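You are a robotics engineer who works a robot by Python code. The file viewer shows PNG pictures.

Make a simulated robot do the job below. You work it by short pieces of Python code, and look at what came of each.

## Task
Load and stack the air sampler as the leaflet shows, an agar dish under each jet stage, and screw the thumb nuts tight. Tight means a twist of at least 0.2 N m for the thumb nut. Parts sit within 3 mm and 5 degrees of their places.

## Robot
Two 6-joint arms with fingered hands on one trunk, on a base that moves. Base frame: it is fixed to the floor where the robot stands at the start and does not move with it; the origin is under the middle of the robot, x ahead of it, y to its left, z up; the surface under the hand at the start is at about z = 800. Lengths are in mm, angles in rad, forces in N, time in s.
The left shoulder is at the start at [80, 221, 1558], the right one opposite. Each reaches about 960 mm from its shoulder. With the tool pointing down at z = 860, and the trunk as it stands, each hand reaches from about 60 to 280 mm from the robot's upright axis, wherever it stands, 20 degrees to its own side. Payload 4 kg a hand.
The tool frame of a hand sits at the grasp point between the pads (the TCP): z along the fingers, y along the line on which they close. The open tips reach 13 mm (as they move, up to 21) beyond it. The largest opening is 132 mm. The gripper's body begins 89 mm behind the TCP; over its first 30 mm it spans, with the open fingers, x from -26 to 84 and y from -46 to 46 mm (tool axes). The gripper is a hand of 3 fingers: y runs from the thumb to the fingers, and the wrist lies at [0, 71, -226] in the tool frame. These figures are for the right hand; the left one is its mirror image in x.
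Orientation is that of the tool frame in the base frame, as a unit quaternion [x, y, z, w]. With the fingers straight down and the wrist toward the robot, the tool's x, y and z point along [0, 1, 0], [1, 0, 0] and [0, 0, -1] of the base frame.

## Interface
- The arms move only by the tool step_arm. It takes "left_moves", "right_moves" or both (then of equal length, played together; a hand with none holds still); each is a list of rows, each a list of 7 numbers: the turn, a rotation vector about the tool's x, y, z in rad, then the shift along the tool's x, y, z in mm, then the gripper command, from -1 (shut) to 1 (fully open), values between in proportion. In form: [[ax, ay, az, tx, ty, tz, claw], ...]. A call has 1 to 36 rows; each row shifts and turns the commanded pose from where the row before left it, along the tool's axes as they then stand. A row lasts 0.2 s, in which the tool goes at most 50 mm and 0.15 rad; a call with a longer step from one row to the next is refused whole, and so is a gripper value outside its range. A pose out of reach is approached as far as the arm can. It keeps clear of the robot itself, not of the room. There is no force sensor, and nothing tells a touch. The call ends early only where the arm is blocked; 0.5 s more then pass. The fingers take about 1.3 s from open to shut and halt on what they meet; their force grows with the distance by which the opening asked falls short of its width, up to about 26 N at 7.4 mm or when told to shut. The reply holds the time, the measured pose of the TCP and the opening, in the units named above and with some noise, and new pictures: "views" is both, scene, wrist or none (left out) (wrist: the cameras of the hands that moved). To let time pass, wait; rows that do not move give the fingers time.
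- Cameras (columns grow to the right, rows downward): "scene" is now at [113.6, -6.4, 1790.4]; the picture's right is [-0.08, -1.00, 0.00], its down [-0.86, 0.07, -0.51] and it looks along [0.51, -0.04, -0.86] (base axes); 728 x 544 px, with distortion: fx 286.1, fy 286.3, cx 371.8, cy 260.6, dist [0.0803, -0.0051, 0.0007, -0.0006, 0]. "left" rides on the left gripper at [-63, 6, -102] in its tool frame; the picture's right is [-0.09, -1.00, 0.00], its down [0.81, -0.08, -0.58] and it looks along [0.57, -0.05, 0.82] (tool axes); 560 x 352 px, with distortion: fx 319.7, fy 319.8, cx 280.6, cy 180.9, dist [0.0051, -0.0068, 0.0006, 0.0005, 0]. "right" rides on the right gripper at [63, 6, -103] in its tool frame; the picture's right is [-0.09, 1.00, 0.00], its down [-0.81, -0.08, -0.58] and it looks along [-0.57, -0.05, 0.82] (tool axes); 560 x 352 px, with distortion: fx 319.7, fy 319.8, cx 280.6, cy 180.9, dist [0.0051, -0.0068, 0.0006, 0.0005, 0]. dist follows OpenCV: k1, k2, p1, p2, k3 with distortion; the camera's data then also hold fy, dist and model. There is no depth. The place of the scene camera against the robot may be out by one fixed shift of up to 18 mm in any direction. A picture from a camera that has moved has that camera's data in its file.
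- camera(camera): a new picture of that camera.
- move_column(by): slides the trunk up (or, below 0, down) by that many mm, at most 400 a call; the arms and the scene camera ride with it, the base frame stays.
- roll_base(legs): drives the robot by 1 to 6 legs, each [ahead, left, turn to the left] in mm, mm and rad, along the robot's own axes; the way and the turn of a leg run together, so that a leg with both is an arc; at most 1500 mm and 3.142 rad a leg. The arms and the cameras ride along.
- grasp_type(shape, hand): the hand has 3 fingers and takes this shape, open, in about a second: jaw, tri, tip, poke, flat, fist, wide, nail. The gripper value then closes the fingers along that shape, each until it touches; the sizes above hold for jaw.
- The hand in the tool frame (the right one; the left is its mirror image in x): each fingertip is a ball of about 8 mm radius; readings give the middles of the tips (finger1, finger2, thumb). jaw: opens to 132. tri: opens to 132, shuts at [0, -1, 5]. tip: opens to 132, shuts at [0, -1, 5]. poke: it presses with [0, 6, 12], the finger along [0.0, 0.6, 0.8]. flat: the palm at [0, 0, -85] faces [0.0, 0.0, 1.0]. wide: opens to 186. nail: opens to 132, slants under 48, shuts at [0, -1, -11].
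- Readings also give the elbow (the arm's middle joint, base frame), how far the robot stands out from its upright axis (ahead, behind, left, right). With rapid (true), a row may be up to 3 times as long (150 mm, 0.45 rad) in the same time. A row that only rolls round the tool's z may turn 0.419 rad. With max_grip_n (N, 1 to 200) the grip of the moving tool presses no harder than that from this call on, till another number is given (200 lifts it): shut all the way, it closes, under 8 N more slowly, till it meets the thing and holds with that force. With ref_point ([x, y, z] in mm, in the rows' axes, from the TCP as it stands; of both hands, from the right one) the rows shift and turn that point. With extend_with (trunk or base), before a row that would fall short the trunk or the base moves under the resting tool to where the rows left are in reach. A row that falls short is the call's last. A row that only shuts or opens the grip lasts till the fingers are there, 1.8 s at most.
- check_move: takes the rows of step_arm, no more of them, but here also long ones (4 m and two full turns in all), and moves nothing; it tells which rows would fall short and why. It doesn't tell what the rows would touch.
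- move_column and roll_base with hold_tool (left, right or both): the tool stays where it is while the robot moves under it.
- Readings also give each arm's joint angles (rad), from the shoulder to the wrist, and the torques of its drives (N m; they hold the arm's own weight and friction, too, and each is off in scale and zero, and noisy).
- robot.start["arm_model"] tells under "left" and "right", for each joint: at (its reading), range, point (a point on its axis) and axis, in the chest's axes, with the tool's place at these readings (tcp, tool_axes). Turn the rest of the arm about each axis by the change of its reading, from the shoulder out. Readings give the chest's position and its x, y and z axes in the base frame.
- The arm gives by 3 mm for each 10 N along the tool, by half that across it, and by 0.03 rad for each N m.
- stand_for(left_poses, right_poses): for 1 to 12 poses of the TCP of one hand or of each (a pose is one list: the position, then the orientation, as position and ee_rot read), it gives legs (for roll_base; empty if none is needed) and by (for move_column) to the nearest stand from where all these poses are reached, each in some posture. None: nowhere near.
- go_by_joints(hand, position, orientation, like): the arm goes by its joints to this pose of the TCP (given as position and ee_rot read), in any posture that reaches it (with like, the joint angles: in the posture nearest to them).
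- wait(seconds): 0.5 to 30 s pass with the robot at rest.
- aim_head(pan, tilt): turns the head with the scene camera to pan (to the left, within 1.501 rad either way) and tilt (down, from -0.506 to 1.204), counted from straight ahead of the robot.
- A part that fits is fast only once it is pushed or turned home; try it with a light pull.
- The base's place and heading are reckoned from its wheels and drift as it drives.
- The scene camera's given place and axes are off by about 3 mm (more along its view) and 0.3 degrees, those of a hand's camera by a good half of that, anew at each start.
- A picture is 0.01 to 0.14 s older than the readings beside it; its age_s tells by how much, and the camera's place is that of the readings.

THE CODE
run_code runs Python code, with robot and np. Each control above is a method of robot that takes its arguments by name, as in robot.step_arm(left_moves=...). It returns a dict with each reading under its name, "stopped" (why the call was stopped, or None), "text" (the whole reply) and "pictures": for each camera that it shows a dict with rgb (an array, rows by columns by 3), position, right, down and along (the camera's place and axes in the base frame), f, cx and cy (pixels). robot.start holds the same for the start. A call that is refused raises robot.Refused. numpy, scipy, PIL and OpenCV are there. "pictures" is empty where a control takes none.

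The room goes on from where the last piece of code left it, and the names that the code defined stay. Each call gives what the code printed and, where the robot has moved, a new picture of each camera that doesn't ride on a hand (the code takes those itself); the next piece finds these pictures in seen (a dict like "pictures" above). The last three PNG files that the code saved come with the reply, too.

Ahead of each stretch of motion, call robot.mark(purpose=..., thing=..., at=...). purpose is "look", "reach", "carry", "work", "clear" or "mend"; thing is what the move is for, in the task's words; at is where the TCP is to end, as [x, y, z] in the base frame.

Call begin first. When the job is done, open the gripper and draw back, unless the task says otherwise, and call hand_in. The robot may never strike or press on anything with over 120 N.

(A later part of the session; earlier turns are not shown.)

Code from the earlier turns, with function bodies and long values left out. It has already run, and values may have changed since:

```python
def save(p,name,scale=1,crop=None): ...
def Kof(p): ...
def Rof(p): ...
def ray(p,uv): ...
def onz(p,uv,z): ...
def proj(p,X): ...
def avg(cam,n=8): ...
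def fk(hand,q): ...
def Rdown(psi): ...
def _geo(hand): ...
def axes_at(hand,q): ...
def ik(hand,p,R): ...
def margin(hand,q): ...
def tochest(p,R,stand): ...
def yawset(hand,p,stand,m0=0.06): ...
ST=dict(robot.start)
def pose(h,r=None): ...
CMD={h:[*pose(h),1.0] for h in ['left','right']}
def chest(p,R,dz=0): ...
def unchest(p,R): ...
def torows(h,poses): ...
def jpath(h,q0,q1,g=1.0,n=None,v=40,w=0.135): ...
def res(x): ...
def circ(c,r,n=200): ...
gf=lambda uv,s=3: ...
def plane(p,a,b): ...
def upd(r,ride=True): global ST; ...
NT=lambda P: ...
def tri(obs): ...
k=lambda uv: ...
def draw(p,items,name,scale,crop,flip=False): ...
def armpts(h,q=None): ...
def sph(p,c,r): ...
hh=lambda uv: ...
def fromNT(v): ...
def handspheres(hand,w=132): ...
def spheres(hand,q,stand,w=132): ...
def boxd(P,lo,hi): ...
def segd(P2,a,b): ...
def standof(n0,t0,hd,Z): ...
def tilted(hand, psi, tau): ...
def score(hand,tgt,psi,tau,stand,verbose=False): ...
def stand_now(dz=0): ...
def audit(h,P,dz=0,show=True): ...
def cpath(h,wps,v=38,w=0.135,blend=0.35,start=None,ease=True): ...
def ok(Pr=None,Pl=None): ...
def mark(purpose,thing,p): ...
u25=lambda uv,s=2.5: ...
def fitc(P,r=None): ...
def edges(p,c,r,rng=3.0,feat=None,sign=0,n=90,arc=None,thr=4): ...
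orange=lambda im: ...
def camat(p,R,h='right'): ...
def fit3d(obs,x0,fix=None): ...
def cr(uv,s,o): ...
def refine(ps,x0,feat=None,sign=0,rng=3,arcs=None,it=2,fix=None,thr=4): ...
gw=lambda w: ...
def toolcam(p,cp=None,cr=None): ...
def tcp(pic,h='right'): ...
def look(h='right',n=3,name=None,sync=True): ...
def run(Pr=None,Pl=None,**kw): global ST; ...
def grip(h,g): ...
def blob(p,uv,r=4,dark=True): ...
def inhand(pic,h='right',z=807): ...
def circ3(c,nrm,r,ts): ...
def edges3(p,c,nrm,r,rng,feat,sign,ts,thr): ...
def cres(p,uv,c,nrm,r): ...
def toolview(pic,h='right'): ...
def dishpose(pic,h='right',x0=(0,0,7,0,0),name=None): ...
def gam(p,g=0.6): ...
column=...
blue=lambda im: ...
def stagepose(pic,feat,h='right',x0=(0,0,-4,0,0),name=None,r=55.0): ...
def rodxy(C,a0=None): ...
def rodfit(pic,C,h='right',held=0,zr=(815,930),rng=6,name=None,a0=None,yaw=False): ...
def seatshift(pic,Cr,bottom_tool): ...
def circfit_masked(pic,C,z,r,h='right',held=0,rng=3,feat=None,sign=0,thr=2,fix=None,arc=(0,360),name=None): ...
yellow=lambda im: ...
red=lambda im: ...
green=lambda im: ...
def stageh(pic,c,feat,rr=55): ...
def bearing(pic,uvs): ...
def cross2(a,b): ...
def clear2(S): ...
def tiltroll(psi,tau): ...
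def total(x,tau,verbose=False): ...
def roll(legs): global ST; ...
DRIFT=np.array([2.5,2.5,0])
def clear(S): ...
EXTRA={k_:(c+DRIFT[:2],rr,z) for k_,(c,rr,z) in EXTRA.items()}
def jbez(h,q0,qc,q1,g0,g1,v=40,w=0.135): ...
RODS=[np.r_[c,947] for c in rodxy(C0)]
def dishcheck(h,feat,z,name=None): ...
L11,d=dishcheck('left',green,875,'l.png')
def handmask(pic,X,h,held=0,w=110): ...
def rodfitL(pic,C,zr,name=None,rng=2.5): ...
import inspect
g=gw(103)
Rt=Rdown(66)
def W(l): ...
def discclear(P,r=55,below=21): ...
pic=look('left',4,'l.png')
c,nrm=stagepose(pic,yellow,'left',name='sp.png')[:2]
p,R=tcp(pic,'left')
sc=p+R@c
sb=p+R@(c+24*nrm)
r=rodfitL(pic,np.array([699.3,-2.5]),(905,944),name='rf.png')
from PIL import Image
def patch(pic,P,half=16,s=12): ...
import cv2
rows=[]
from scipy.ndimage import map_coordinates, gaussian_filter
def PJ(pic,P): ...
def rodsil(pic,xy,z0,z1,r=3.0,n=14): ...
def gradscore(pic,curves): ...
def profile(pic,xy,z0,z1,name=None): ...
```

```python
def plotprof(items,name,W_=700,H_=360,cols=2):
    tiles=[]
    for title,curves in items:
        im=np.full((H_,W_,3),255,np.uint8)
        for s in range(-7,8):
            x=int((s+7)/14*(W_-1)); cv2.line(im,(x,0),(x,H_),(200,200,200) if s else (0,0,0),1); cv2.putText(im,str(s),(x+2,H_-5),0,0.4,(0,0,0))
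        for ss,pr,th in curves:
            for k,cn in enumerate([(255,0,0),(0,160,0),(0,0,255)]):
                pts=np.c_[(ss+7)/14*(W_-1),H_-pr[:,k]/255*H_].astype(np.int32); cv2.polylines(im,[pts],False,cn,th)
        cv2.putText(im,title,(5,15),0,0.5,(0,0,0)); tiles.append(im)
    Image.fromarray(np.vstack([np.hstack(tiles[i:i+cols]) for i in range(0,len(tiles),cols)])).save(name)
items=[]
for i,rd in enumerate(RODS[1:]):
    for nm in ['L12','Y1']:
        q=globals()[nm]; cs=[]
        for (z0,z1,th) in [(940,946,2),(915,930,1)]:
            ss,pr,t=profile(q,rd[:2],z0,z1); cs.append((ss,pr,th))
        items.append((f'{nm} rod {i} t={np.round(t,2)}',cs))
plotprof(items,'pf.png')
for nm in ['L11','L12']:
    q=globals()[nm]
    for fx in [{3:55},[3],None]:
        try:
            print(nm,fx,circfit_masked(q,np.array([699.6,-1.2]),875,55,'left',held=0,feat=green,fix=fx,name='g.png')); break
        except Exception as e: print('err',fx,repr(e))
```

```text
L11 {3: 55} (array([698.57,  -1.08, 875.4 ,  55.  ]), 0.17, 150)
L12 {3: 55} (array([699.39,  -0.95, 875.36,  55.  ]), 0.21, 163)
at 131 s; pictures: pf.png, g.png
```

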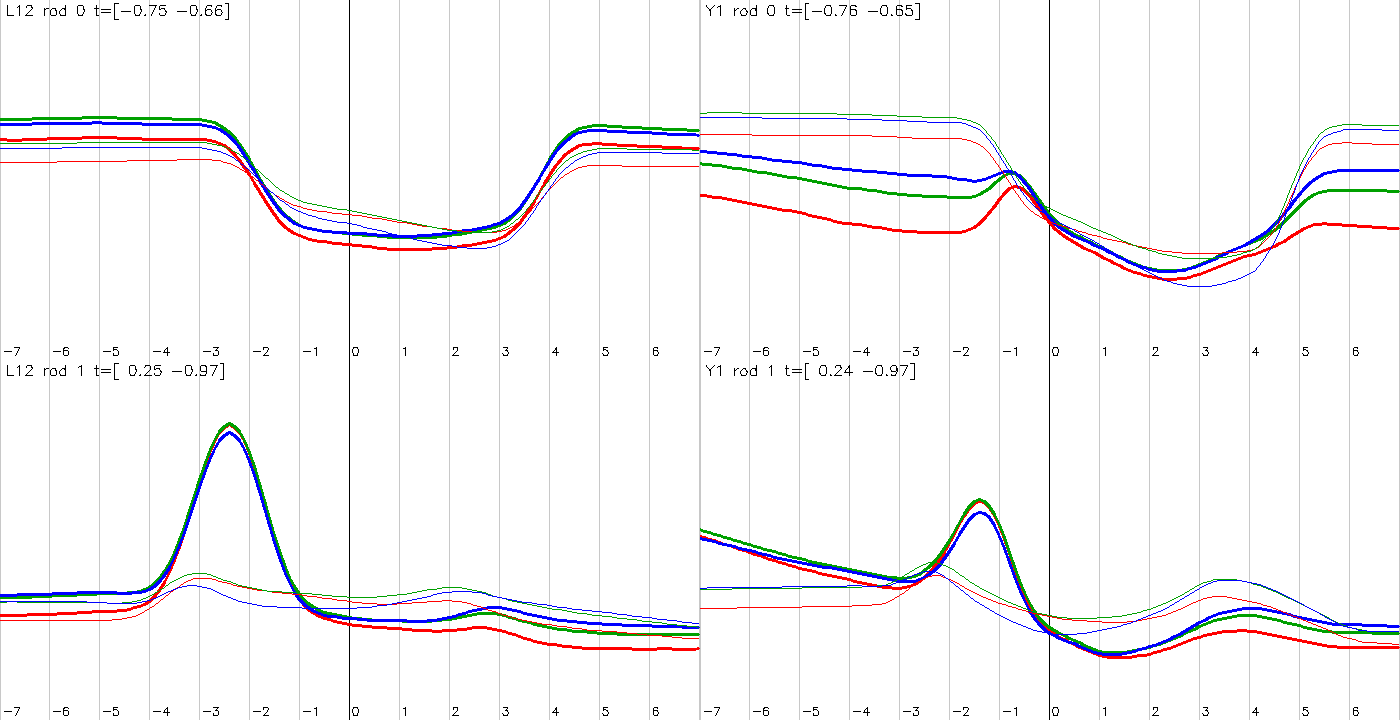

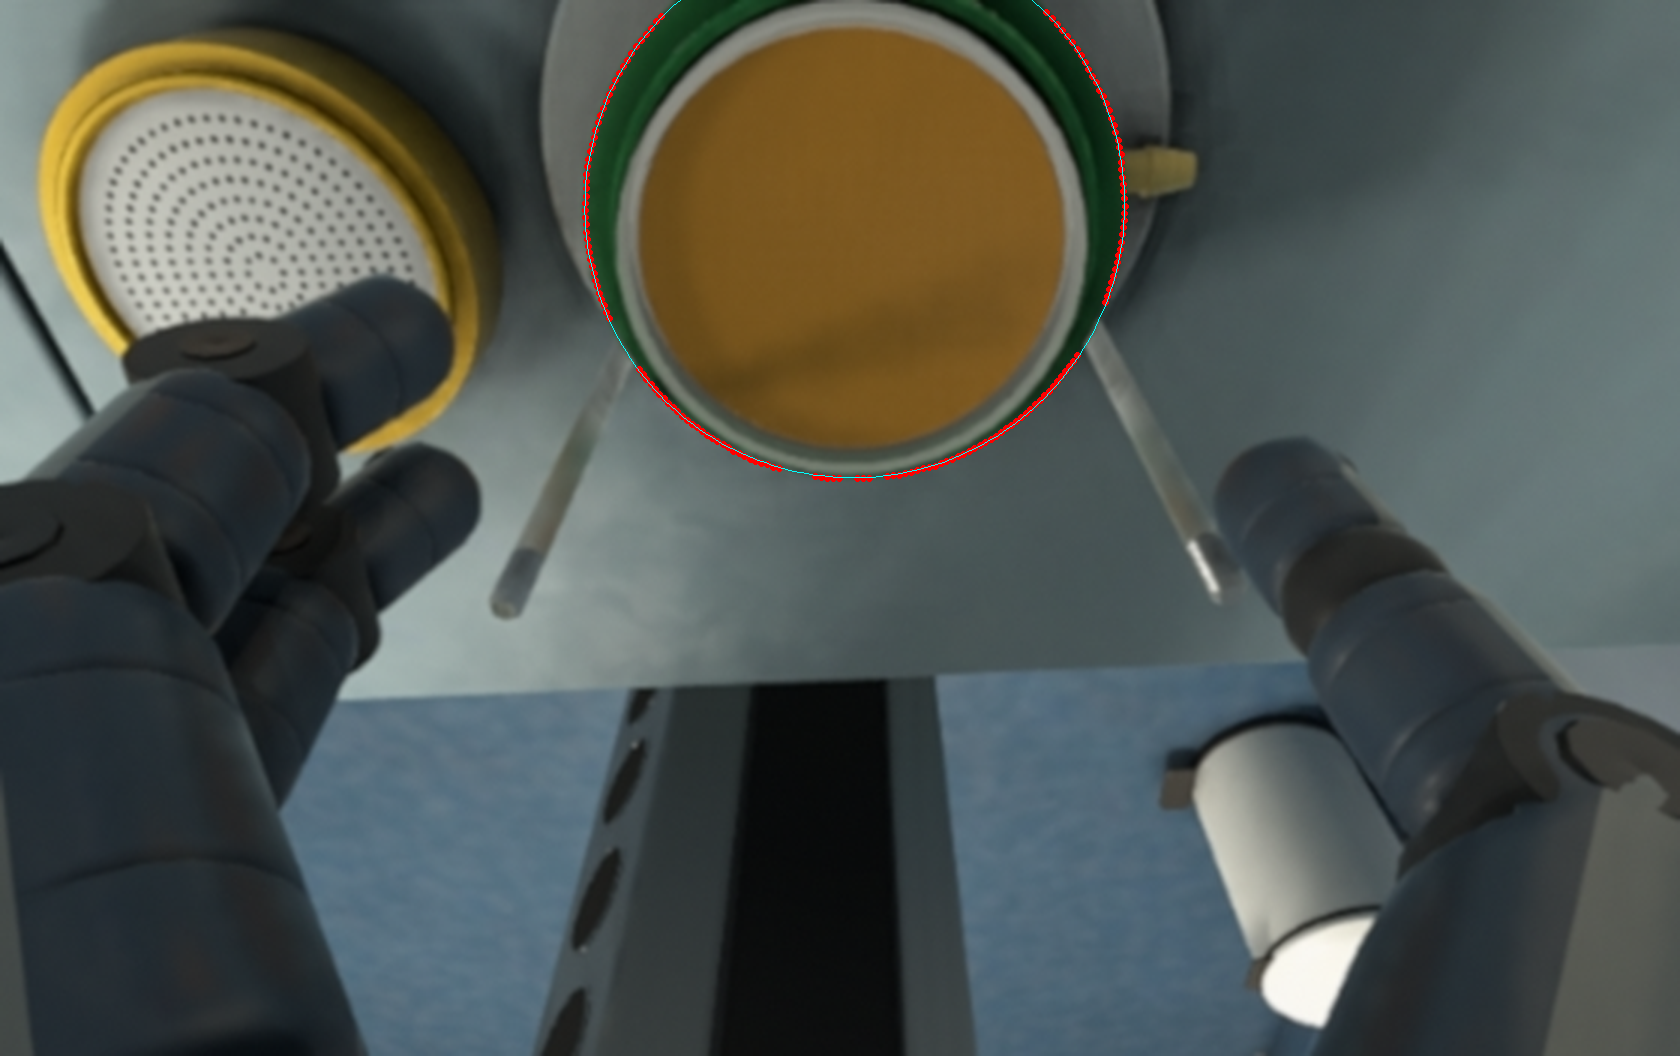

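```python
def radprof(pic,C,z,r0,angs,rng=6):
    ss=np.arange(-rng,rng+.01,0.1); im=pic['rgb'].astype(float); pr=[]
    for s in ss:
        u=PJ(pic,[[C[0]+(r0+s)*np.cos(a),C[1]+(r0+s)*np.sin(a),z] for a in np.radians(angs)])
        pr.append([map_coordinates(im[...,k],[u[:,1],u[:,0]],order=1,mode='nearest').mean() for k in range(3)])
    return ss,np.array(pr),u
items=[]
for angs in [np.linspace(38,58,8),np.linspace(-98,-78,8)]:
    for nm,C in [('L12',(699.39,-0.95)),('Y1',(699.0,-1.97))]:
        q=globals()[nm]
        ss,pr,u=radprof(q,C,814.1,80,angs,7); items.append((f'{nm} {angs[0]} v {u[0].round()} {u[-1].round()}',[(ss,pr,2)]))
plotprof(items,'pf.png')
```

```text
at 131 s; pictures: pf.png
```

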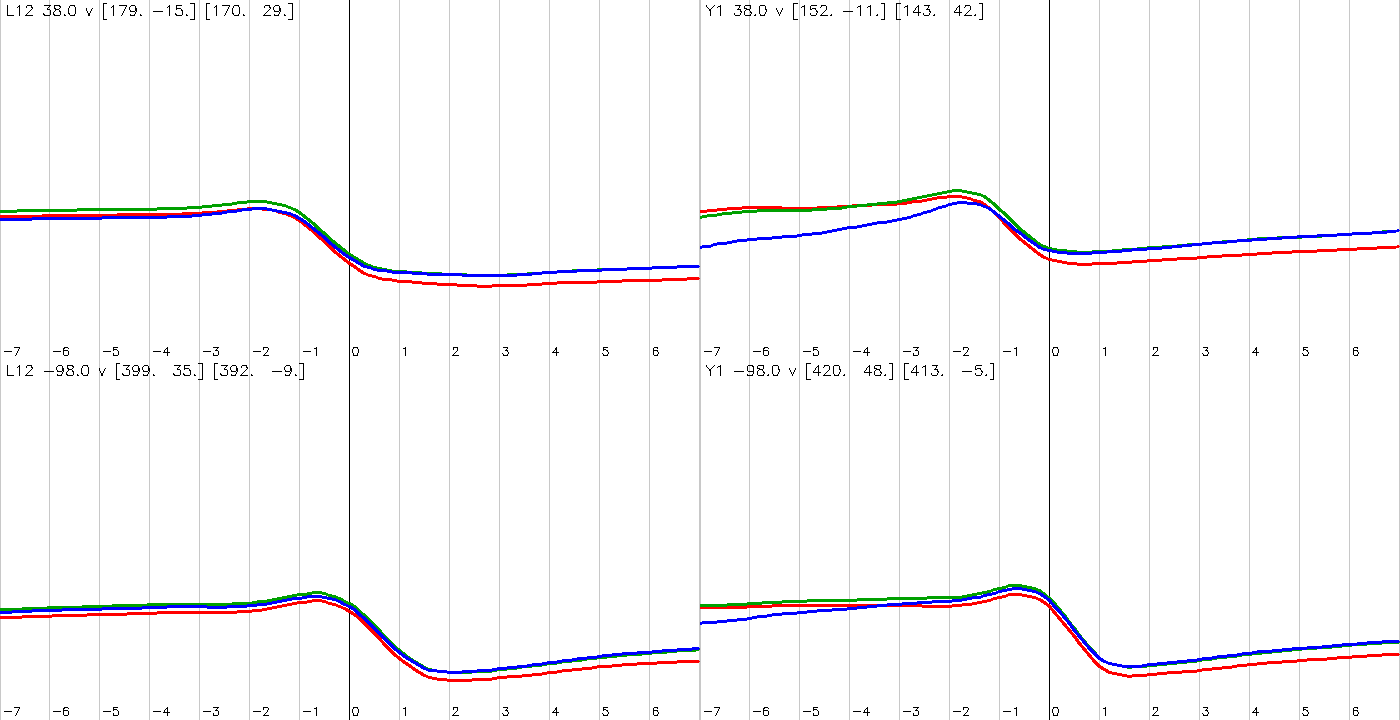

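```python
p0,R0,_=CMD['left']
t1=p0+np.array([-0.5,-1.9,0]); t1[2]=902
P=cpath('left',W([([t1[0],t1[1],915],Rt,g,8),(t1,Rt,g,10)]))
run(Pl=P)
Y2=pic=look('left',4,'l.png')
c,nrm=stagepose(pic,yellow,'left')[:2]
p,R=tcp(pic,'left'); print('stage shoulder',p+R@c,'bottom',p+R@(c+24*nrm))
def stackprofs(q,C=(699.0,-1.97),zr=((940,946),(915,930))):
    items=[]
    d=np.array(C)-np.array([699.39,-0.95])
    for i,rd in enumerate(RODS[1:]):
        cs=[]
        for (z0,z1),th in zip(zr,(2,1)):
            ss,pr,t=profile(q,rd[:2]+d,z0,z1); cs.append((ss,pr,th))
        items.append((f'rod {i} t={np.round(t,2)} ref: '+('edges -1.9 3.8' if i==0 else 'peak -2.3, thin peak -3.1, bump 2.9'),cs))
    for angs,rf in [(np.linspace(40,54,8),-0.55),(np.linspace(-96,-82,8),0.6)]:
        ss,pr,u=radprof(q,C,814.1,80,angs,7); items.append((f'plate {angs[0]} ref {rf}',[(ss,pr,2)]))
    plotprof(items,'pf.png')
stackprofs(Y2)
```

```text
left t 132.3 read [699.   -2.7 902.3] w 105.1 tips [[-12.4, 61.0, 5.1], [11.3, 60.5, 5.1], [-0.5, -59.9, 4.0]]
  left tcp [700.24  -2.51 902.28] off aim [1.25 0.59 0.28] deg [-0.06 -0.38  0.42]
  shoulder centre in tool [ 0.18  1.1  -3.54] tilt deg [ 0.15 -0.1 ] n 50 50 40 res 0.10 bottom centre [ 0.24  1.06 18.46]
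stage shoulder [700.49  -1.43 905.83] bottom [700.58  -1.47 881.83]
at 132 s; pictures: scene, l.png, pf.png
```

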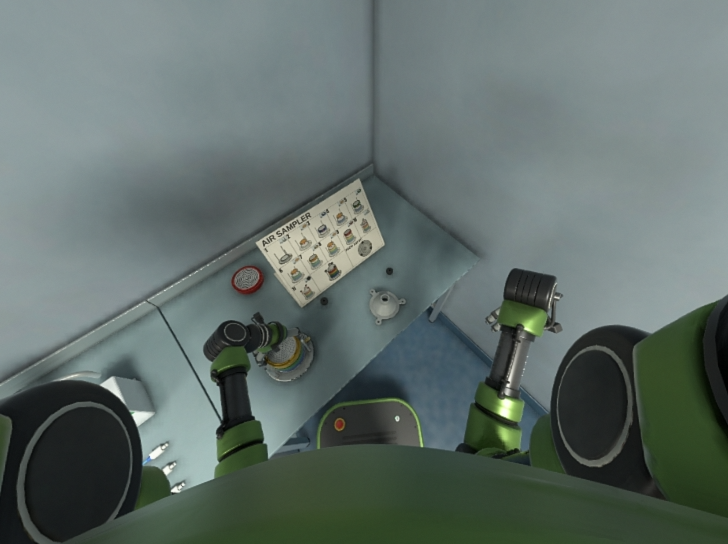

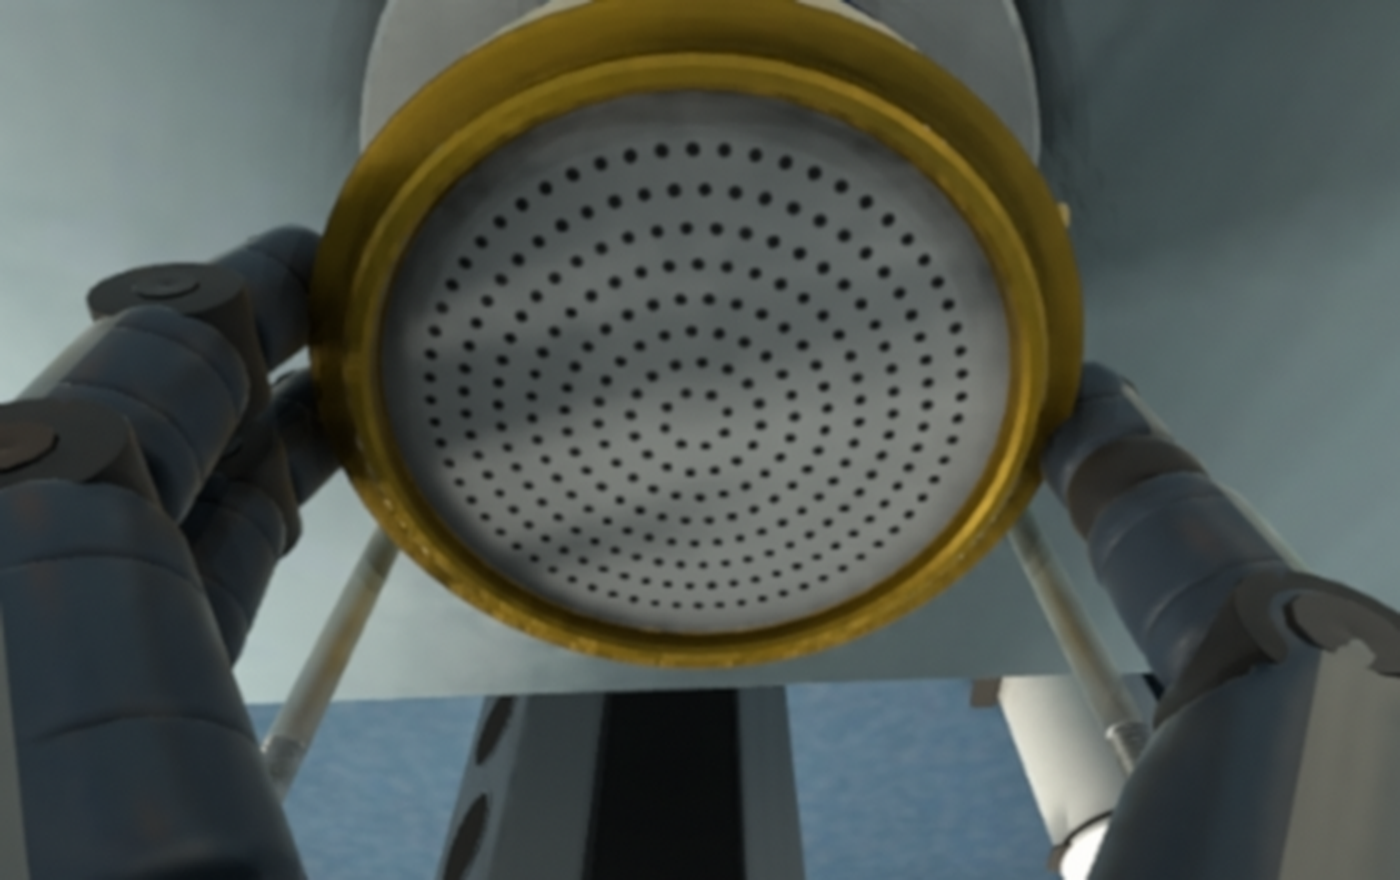

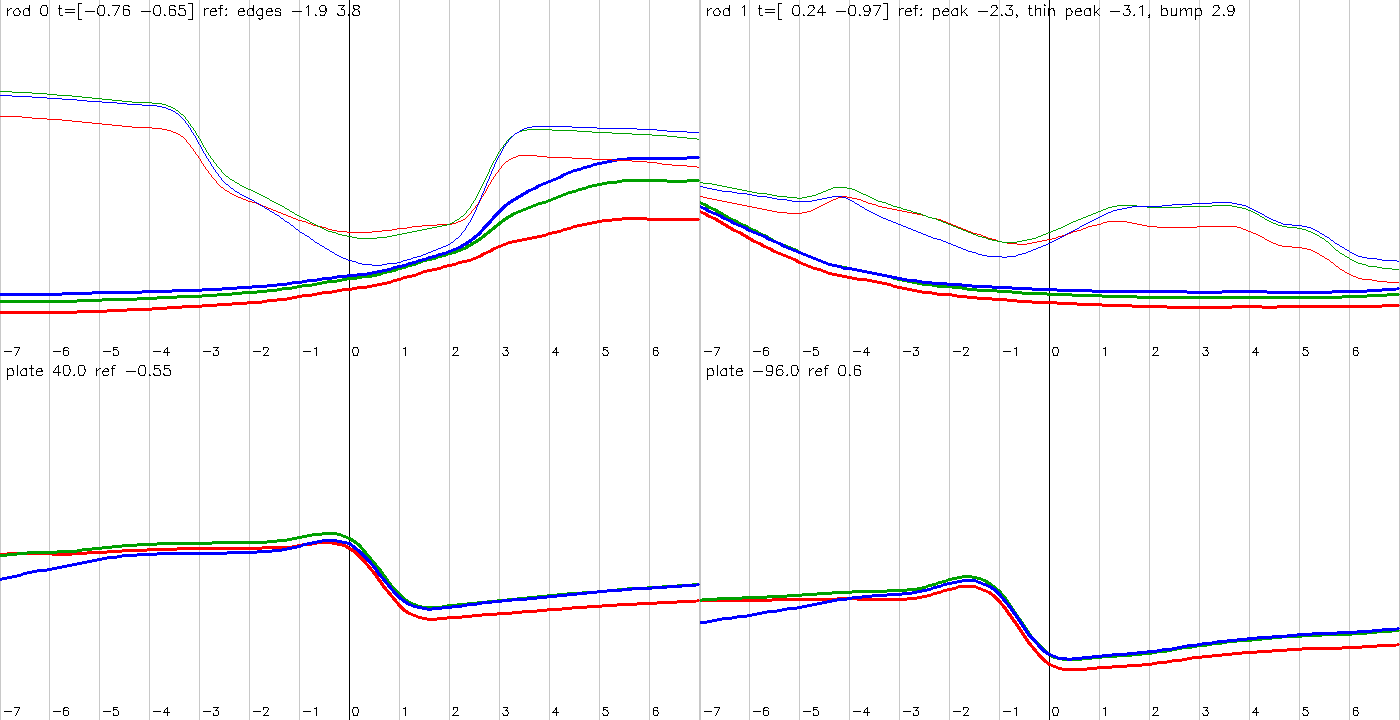

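```python
p0,R0,_=CMD['left']
t1=p0+np.array([-1.1,0.65,-1.5]); t2=p0+np.array([-1.1,0.65,-7.9])
mark('work','yellow jet stage',t2)
P=[(t1,Rt,g),(t1+[0,0,-2.5],Rt,g),(t1+[0,0,-4.7],Rt,g),(t2,Rt,g)]
run(Pl=P)
Y3=pic=look('left',4,'l.png',sync=False)
c,nrm=stagepose(pic,yellow,'left')[:2]
p,R=tcp(pic,'left'); print('stage shoulder',p+R@c,'bottom',p+R@(c+24*nrm),'normal',R@nrm)
stackprofs(Y3,C=(p+R@c)[:2])
```

```text
left t 133.4 read [700.9  -2.  895.1] w 105.1 tips [[-12.4, 61.0, 5.1], [11.3, 60.5, 5.1], [-0.5, -59.9, 4.0]]
  left tcp [699.78  -2.26 894.93] off aim [ 0.64 -0.4   0.55] deg [ 0.05  0.29 -0.  ]
  shoulder centre in tool [ 0.13  1.08 -4.08] tilt deg [-0.29 -0.16] n 50 50 40 res 0.09 bottom centre [ 0.02  1.02 17.92]
stage shoulder [700.13  -1.22 899.  ] bottom [700.09  -1.31 875.  ] normal [-0. -0. -1.]
at 133 s; pictures: scene, l.png, pf.png
```

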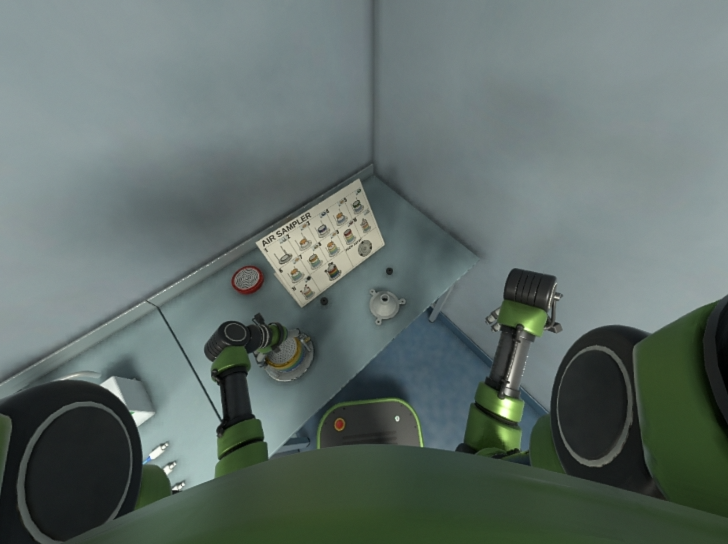

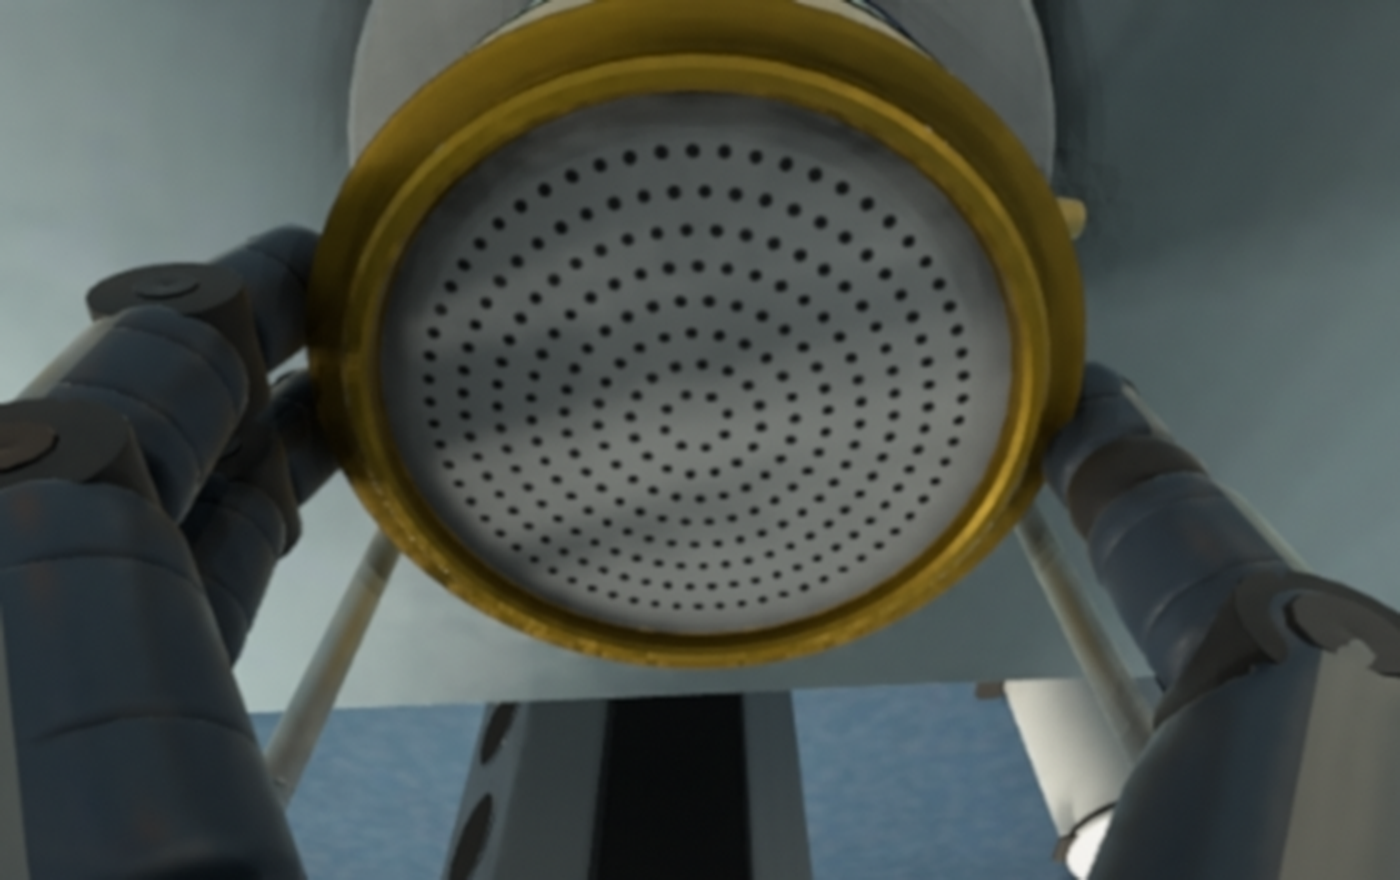

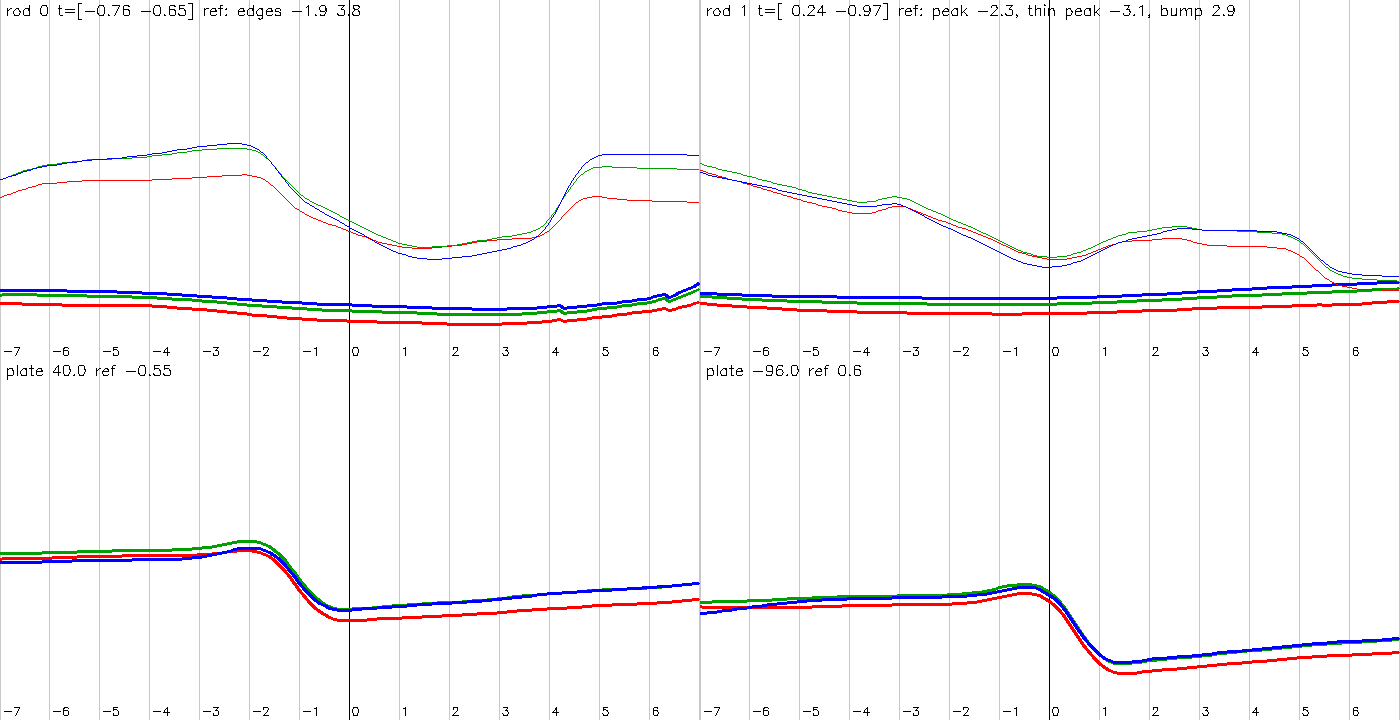

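```python
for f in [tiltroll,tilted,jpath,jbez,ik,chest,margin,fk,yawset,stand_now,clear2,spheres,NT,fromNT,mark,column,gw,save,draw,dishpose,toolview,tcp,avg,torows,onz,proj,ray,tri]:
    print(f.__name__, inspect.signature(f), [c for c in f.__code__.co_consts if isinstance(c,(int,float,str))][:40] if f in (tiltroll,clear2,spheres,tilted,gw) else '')
D4=fromNT([1048,-147,816.5])+DRIFT; print(D4)
R=tiltroll(2.3,52); print(R)
EXTRA['stack']=(np.array([699.6,-1.2]),56,903)
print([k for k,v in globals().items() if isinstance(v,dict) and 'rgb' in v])
```

```text
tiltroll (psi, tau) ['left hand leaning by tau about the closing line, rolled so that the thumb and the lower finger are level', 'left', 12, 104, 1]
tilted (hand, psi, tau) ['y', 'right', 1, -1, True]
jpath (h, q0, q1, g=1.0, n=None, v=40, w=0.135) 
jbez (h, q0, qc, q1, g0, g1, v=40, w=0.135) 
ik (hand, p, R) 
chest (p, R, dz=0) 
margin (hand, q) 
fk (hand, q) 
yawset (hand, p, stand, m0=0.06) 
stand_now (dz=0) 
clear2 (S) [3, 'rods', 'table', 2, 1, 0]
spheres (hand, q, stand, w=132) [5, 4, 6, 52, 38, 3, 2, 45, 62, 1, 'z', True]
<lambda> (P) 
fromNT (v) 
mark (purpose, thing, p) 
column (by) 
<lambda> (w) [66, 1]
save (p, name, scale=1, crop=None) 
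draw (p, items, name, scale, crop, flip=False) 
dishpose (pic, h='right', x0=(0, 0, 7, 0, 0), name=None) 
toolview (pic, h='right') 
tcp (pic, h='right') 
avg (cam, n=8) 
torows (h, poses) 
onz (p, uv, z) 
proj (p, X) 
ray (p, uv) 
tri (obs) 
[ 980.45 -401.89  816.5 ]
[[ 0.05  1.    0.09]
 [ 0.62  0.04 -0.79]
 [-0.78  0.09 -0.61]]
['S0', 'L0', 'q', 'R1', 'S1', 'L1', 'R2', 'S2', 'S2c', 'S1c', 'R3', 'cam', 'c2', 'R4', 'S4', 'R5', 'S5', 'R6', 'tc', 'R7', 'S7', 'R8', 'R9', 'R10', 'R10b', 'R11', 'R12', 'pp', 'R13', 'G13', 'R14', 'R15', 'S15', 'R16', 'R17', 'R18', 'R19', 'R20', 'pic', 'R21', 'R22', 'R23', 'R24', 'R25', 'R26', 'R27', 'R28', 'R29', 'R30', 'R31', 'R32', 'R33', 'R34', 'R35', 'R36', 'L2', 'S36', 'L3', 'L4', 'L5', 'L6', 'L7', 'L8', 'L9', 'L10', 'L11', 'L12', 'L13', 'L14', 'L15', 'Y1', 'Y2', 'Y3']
at 133 s; pictures: none, as the robot has not moved
```

```python
def ov(pic,curves,s=1.5,gamma=0.7):
    im=np.clip(pic['rgb'],0,255)/255.; im=(255*im**gamma).astype(np.uint8)
    im=np.ascontiguousarray(np.array(Image.fromarray(im).resize((int(im.shape[1]*s),int(im.shape[0]*s)),Image.BICUBIC)))
    for cv_,col in curves:
        cv_=np.array(cv_,float)
        dep=(cv_-np.array(pic['position']))@np.array(pic['along'])
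        if (dep<=10).any(): continue
        u=(PJ(pic,cv_)+0.5)*s-0.5
        if np.abs(u).max()>1e5: continue
        cv2.polylines(im,[np.round(u*16).astype(np.int32)],False,col,1,cv2.LINE_AA,4)
    return im
def cir(C,z,r,n=60): return np.array([[C[0]+r*np.cos(a),C[1]+r*np.sin(a),z] for a in np.linspace(0,2*np.pi,n)])
tiles=[]
for nm in ['L2','L3','L4','L5','L6','L7']:
    q=globals()[nm]; p_,R_=tcp(q,'left'); print(nm,np.round(p_,1),np.round(NT(p_)),round(np.degrees(np.arctan2(R_[1,1],R_[0,1])),1))
    tiles.append(ov(q,[(cir(D4,814,45),(255,0,0)),([fromNT([968,-42,801])+DRIFT,fromNT([883,-42,977])+DRIFT],(0,255,255)),([fromNT([980,47,801])+DRIFT,fromNT([980,-150,801])+DRIFT],(0,255,0)),([fromNT([1138,100,857])+DRIFT,fromNT([1138,-200,857])+DRIFT],(255,255,0))],1.3))
Image.fromarray(np.vstack([np.hstack(tiles[i:i+2]) for i in (0,2,4)])).save('o.png')
```

```text
L2 [ 923.2  -89.7 1123.9] [[ 916.  144. 1124.]] -34.7
L3 [1013.6 -245.8 1135.3] [[1043.   15. 1135.]] 48.8
L4 [1012.4 -244.5  873.6] [[1041.   16.  874.]] 48.9
L5 [1024.4 -262.5  815.2] [[1057.    2.  815.]] 49.0
L6 [1017.8 -251.4  840.2] [[1048.   11.  840.]] 49.2
L7 [1017.2 -251.6 1118.7] [[1048.   11. 1119.]] 49.1
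at 133 s; pictures: o.png
```

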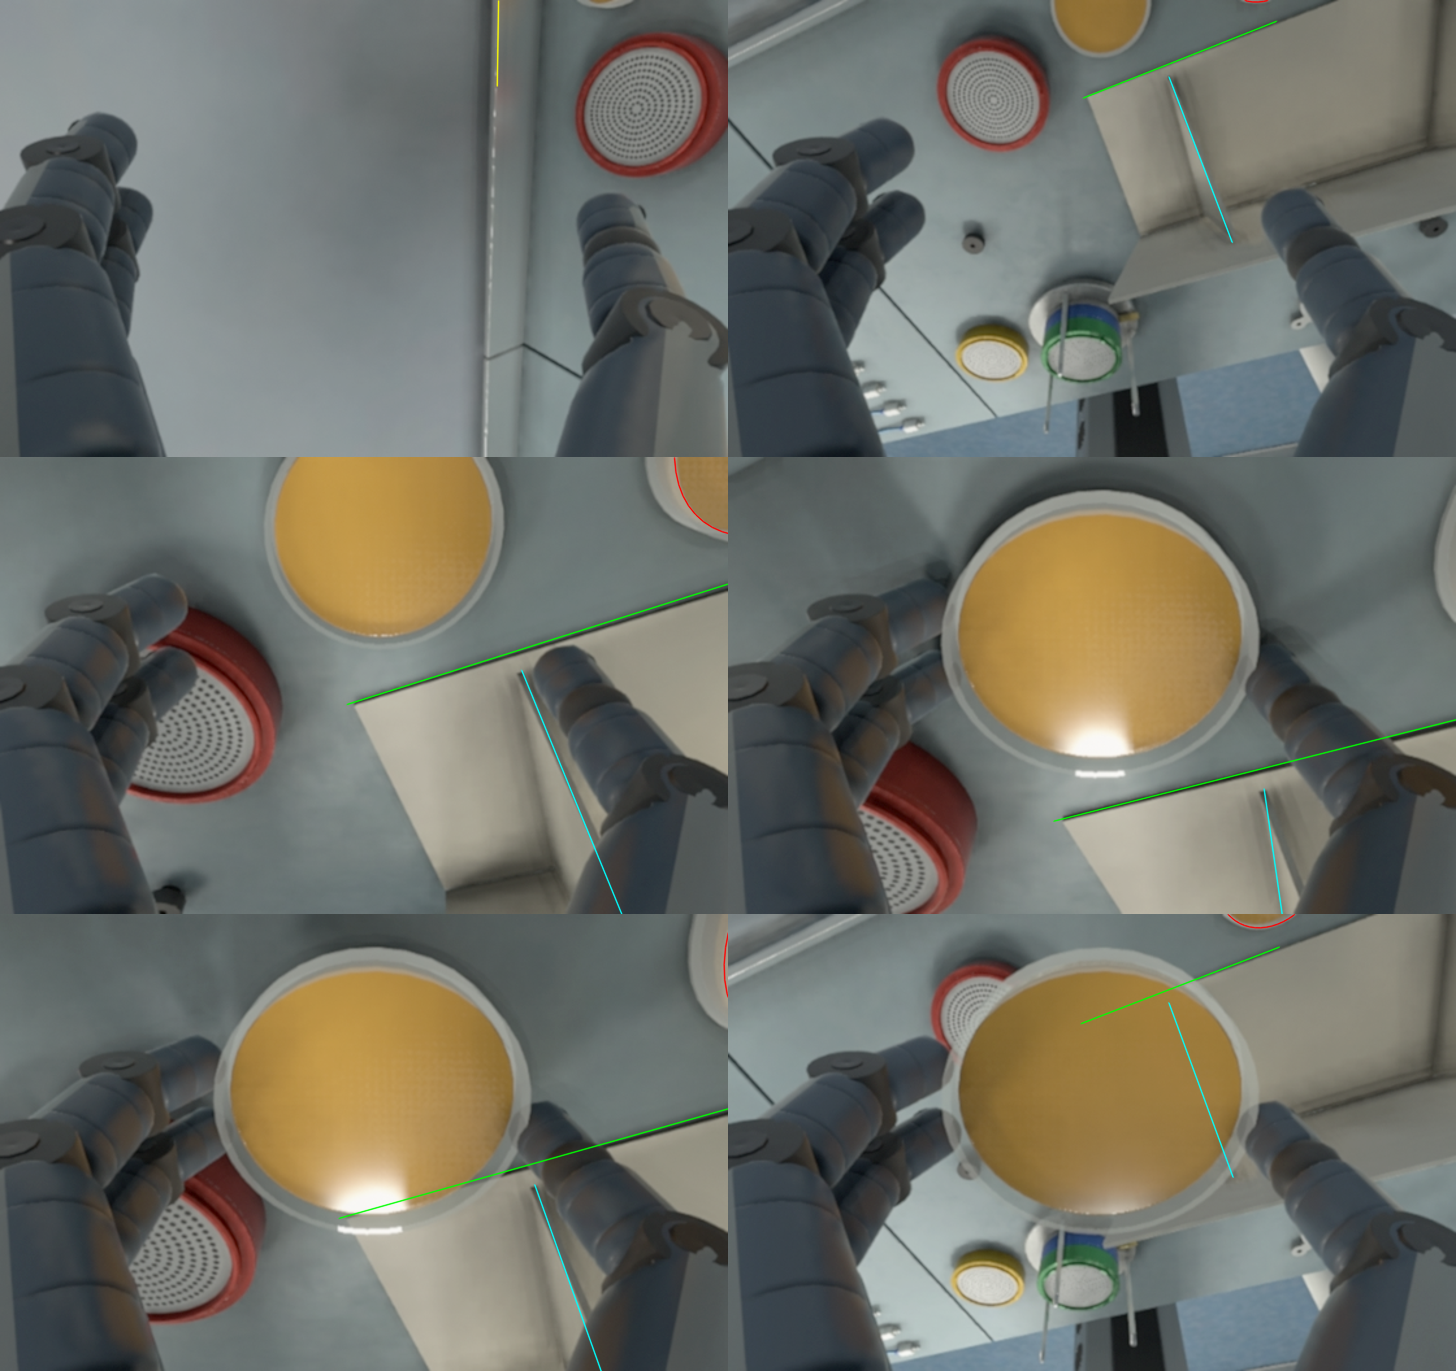

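```python
print(ST['chest position'], ST['left_joint angles'])
def qof(p,R,dz=0): 
    return ik('left',*chest(np.array(p,float),R,dz))
r=qof(D4,tiltroll(2.3,52),-355); print(r)
for dz in (-345,-355,-365,-380):
  for psi,tau in [(2.3,52),(2.3,47),(-4,50),(8,52),(14,52),(-10,50),(2.3,57)]:
    Rg=tiltroll(psi,tau)
    print(dz,psi,tau,end=' ')
    try:
        audit('left',[(D4+[0,0,25],Rg,gw(104)),(D4,Rg,gw(104)),(fromNT([1048,-70,816.5])+DRIFT,Rg,gw(86)),(fromNT([1048,10,816.5])+DRIFT,Rg,gw(104))],dz)
    except Exception as e: print('err',repr(e))
```

```text
[295.0, 116.9, 1570.3] [0.358, -0.335, 0.0, 1.77, 0.709, -1.389, 1.583]
[array([ 0.23,  0.94,  0.  ,  0.54,  1.01, -1.58,  0.29]), array([ 0.23,  0.94,  0.  ,  0.54, -2.13,  1.58, -2.85])]
-345 2.3 52 left 4 rows; joint margin 0.13 (j6) max dq 0.34 {'board': 27, 'gusset': 18, 'plate': 5, 'wall': 38, 'upstand': 16, 'rods': 7, 'table': 0, 'red': 16, 'stack': 13, 'nut1': 87, 'baseplate': 91}
-345 2.3 47 left 4 rows; joint margin 0.11 (j6) max dq 0.38 {'board': 16, 'gusset': 20, 'plate': 5, 'wall': 38, 'upstand': 16, 'rods': 7, 'table': 0, 'red': 21, 'stack': 17, 'nut1': 95, 'baseplate': 97}
-345 -4 50   out of reach [ 980.45 -401.89  841.5 ]
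  out of reach [ 980.45 -401.89  816.5 ]
left 4 rows; joint margin -1.00 (j0) max dq 0.21 {'board': 86, 'gusset': 20, 'plate': 3, 'wall': 30, 'upstand': 16, 'rods': 27, 'table': 0, 'red': 23, 'stack': 39}
-345 8 52 left 4 rows; joint margin 0.20 (j6) max dq 0.24 {'board': 22, 'gusset': 15, 'plate': 7, 'wall': 39, 'upstand': 17, 'rods': -4, 'table': 0, 'red': 13, 'stack': -3, 'nut1': 78, 'baseplate': 74}
-345 14 52 left 4 rows; joint margin 0.27 (j6) max dq 0.21 {'board': 16, 'gusset': 10, 'plate': 10, 'wall': 41, 'upstand': 19, 'rods': -26, 'table': 0, 'red': 11, 'stack': -15, 'nut1': 74, 'baseplate': 59}
-345 -10 50   out of reach [ 980.45 -401.89  841.5 ]
  out of reach [ 980.45 -401.89  816.5 ]
  out of reach [ 999.7  -327.34  816.5 ]
left 4 rows; joint margin -1.00 (j0) max dq 0.00 {'gusset': 39, 'plate': 2, 'wall': 11, 'upstand': 15, 'rods': 49, 'table': 0, 'red': 20, 'stack': 72}
-345 2.3 57 left 4 rows; joint margin 0.16 (j6) max dq 0.32 {'board': 37, 'gusset': 16, 'plate': 5, 'wall': 39, 'upstand': 17, 'rods': 8, 'table': 0, 'red': 10, 'stack': 12, 'nut1': 78, 'baseplate': 87}
-355 2.3 52 left 4 rows; joint margin 0.12 (j6) max dq 0.30 {'board': 28, 'gusset': 18, 'plate': 5, 'wall': 38, 'upstand': 16, 'rods': 2, 'table': 0, 'red': 16, 'stack': 5, 'nut1': 80, 'baseplate': 81}
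-355 2.3 47 left 4 rows; joint margin 0.09 (j6) max dq 0.34 {'board': 17, 'gusset': 20, 'plate': 5, 'wall': 38, 'upstand': 16, 'rods': 0, 'table': 0, 'red': 21, 'stack': 8, 'nut1': 88, 'baseplate': 87}
-355 -4 50   out of reach [ 980.45 -401.89  841.5 ]
  out of reach [ 980.45 -401.89  816.5 ]
left 4 rows; joint margin -1.00 (j0) max dq 0.20 {'board': 86, 'gusset': 20, 'plate': 3, 'wall': 30, 'upstand': 16, 'rods': 16, 'table': 0, 'red': 23, 'stack': 29, 'nut1': 96}
-355 8 52 left 4 rows; joint margin 0.18 (j6) max dq 0.23 {'board': 23, 'gusset': 15, 'plate': 7, 'wall': 39, 'upstand': 17, 'rods': -11, 'table': 0, 'red': 13, 'stack': -9, 'nut1': 73, 'baseplate': 64}
-355 14 52 left 4 rows; joint margin 0.26 (j6) max dq 0.20 {'board': 17, 'gusset': 10, 'plate': 10, 'wall': 41, 'upstand': 19, 'rods': -33, 'table': 0, 'red': 11, 'stack': -24, 'nut1': 68, 'baseplate': 49}
-355 -10 50   out of reach [ 980.45 -401.89  841.5 ]
  out of reach [ 980.45 -401.89  816.5 ]
  out of reach [ 999.7  -327.34  816.5 ]
left 4 rows; joint margin -1.00 (j0) max dq 0.00 {'gusset': 39, 'plate': 2, 'wall': 11, 'upstand': 15, 'rods': 41, 'table': 0, 'red': 20, 'stack': 60}
-355 2.3 57 left 4 rows; joint margin 0.14 (j6) max dq 0.29 {'board': 38, 'gusset': 16, 'plate': 5, 'wall': 39, 'upstand': 17, 'rods': 1, 'table': 0, 'red': 10, 'stack': 4, 'nut1': 72, 'baseplate': 77}
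-365 2.3 52 left 4 rows; joint margin 0.10 (j6) max dq 0.28 {'board': 29, 'gusset': 18, 'plate': 5, 'wall': 38, 'upstand': 16, 'rods': -2, 'table': 0, 'red': 16, 'stack': -2, 'nut1': 73, 'baseplate': 72}
-365 2.3 47 left 4 rows; joint margin 0.08 (j6) max dq 0.31 {'board': 18, 'gusset': 20, 'plate': 5, 'wall': 38, 'upstand': 16, 'rods': -6, 'table': 0, 'red': 21, 'stack': 1, 'nut1': 82, 'baseplate': 78}
-365 -4 50   out of reach [ 980.45 -401.89  816.5 ]
left 4 rows; joint margin -1.00 (j0) max dq 0.32 {'board': 24, 'gusset': 20, 'plate': 3, 'wall': 30, 'upstand': 16, 'rods': 7, 'table': 0, 'red': 23, 'stack': 21, 'nut1': 89, 'baseplate': 97}
-365 8 52 left 4 rows; joint margin 0.17 (j6) max dq 0.22 {'board': 24, 'gusset': 15, 'plate': 7, 'wall': 39, 'upstand': 17, 'rods': -19, 'table': 0, 'red': 13, 'stack': -16, 'nut1': 67, 'baseplate': 55}
-365 14 52 left 4 rows; joint margin 0.24 (j6) max dq 0.20 {'board': 18, 'gusset': 10, 'plate': 10, 'wall': 41, 'upstand': 19, 'rods': -37, 'table': 0, 'red': 11, 'stack': -33, 'nut1': 63, 'baseplate': 40}
-365 -10 50   out of reach [ 980.45 -401.89  841.5 ]
  out of reach [ 980.45 -401.89  816.5 ]
left 4 rows; joint margin -1.00 (j0) max dq 0.31 {'board': 82, 'gusset': 22, 'plate': 2, 'wall': 11, 'upstand': 15, 'rods': 35, 'table': 0, 'red': 20, 'stack': 50}
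-365 2.3 57 left 4 rows; joint margin 0.13 (j6) max dq 0.26 {'board': 39, 'gusset': 16, 'plate': 5, 'wall': 39, 'upstand': 17, 'rods': -9, 'table': 0, 'red': 10, 'stack': -2, 'nut1': 66, 'baseplate': 67}
-380 2.3 52 left 4 rows; joint margin 0.08 (j6) max dq 0.26 {'board': 30, 'gusset': 18, 'plate': 5, 'wall': 38, 'upstand': 16, 'rods': -17, 'table': 0, 'red': 16, 'stack': -10, 'nut1': 64, 'baseplate': 58}
-380 2.3 47 left 4 rows; joint margin 0.06 (j6) max dq 0.28 {'board': 19, 'gusset': 20, 'plate': 5, 'wall': 38, 'upstand': 16, 'rods': -12, 'table': 0, 'red': 21, 'stack': -9, 'nut1': 72, 'baseplate': 65}
-380 -4 50   out of reach [ 980.45 -401.89  816.5 ]
left 4 rows; joint margin -1.00 (j0) max dq 0.26 {'board': 26, 'gusset': 20, 'plate': 3, 'wall': 30, 'upstand': 16, 'rods': -4, 'table': 0, 'red': 23, 'stack': 10, 'nut1': 79, 'baseplate': 83}
-380 8 52 left 4 rows; joint margin 0.15 (j6) max dq 0.21 {'board': 25, 'gusset': 15, 'plate': 7, 'wall': 39, 'upstand': 17, 'rods': -29, 'table': 0, 'red': 13, 'stack': -30, 'nut1': 59, 'baseplate': 41}
-380 14 52 left 4 rows; joint margin 0.23 (j6) max dq 0.19 {'board': 19, 'gusset': 9, 'plate': 10, 'wall': 41, 'upstand': 19, 'rods': -36, 'table': 0, 'red': 11, 'stack': -47, 'nut1': 55, 'baseplate': 27}
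-380 -10 50   out of reach [ 980.45 -401.89  841.5 ]
  out of reach [ 980.45 -401.89  816.5 ]
left 4 rows; joint margin -1.00 (j0) max dq 0.25 {'board': 82, 'gusset': 22, 'plate': 2, 'wall': 11, 'upstand': 15, 'rods': 26, 'table': 0, 'red': 20, 'stack': 35, 'nut1': 96}
-380 2.3 57 left 4 rows; joint margin 0.11 (j6) max dq 0.24 {'board': 40, 'gusset': 16, 'plate': 5, 'wall': 39, 'upstand': 17, 'rods': -23, 'table': 0, 'red': 10, 'stack': -16, 'nut1': 57, 'baseplate': 53}
at 133 s; pictures: none, as the robot has not moved
```

```python
def one(p,R,g_,dz):
    s=ik('left',*chest(np.array(p,float),R,dz))
    if not len(s): return None
    q=max(s,key=lambda q:margin('left',q) if np.isscalar(margin('left',q)) else margin('left',q)[0])
    m=margin('left',q)
    S=spheres('left',q,stand_now(dz),(g_+1)*66)
    return q,m,clear2(S),S
q_,m_,cl,S=one(D4,tiltroll(2.3,52),gw(104),-350); print(q_,m_,cl); print(type(S),len(S)); 
for s_ in S: print(s_)
```

```text
[ 0.23  0.95  0.    0.51  1.01 -1.57  0.27] (np.float64(0.4400257254747162), 6) {'board': 29.117908514521716, 'gusset': 27.066480388237125, 'plate': 5.097182241912353, 'wall': 38.468076708948956, 'upstand': 16.468076708948956, 'tap': 305.81702538432404, 'rods': 23.76142501773424, 'table': 0.2484702333123323, 'red': 87.55986429427054, 'stack': 70.85967619407481, 'nut1': 158.15619403379063, 'baseplate': 153.58368467580198}
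<class 'numpy.ndarray'> 37
[1031.03 -222.22  961.78   52.  ]
[ 996.21 -194.11  966.45   40.  ]
[ 976.86 -178.49  969.05   38.  ]
[ 953.65 -159.74  972.17   28.  ]
[ 934.3  -144.12  974.76   28.  ]
[ 914.95 -128.5   977.36   28.  ]
[ 895.61 -112.88  979.96   28.  ]
[872.39 -94.14 983.07  39.  ]
[849.18 -75.4  986.19  40.  ]
[1008.16 -247.35  940.67   38.  ]
[ 991.01 -266.19  924.84   38.  ]
[ 973.85 -285.04  909.01   38.  ]
[ 810.29  -43.98 1010.5    45.  ]
[ 769.51  -11.02 1035.06   62.  ]
[ 705.71   40.5  1081.47   45.  ]
[ 641.92   92.02 1127.88   45.  ]
[1041.17 -396.39  810.03    8.5 ]
[1039.15 -378.33  824.12   12.  ]
[1033.07 -359.63  838.45   15.  ]
[1022.84 -339.53  853.65   15.  ]
[1040.04 -411.21  828.87    8.5 ]
[1038.03 -393.15  842.96   12.  ]
[1031.95 -374.45  857.3    15.  ]
[1021.71 -354.35  872.5    15.  ]
[ 921.2  -408.6   808.55    8.5 ]
[ 919.18 -390.53  822.64   12.  ]
[ 921.06 -371.52  837.7    15.  ]
[ 926.75 -350.78  854.36   15.  ]
[ 946.94 -320.86  884.18   23.  ]
[ 970.83 -319.91  886.36   23.  ]
[ 994.71 -318.95  888.54   23.  ]
[ 947.32 -315.92  877.9    23.  ]
[ 971.2  -314.97  880.08   23.  ]
[ 995.08 -314.01  882.26   23.  ]
[ 974.03 -356.1   933.23   20.  ]
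[ 973.39 -331.63  929.51   15.  ]
[ 968.65 -296.23  899.76   40.  ]
at 133 s; pictures: none, as the robot has not moved
```

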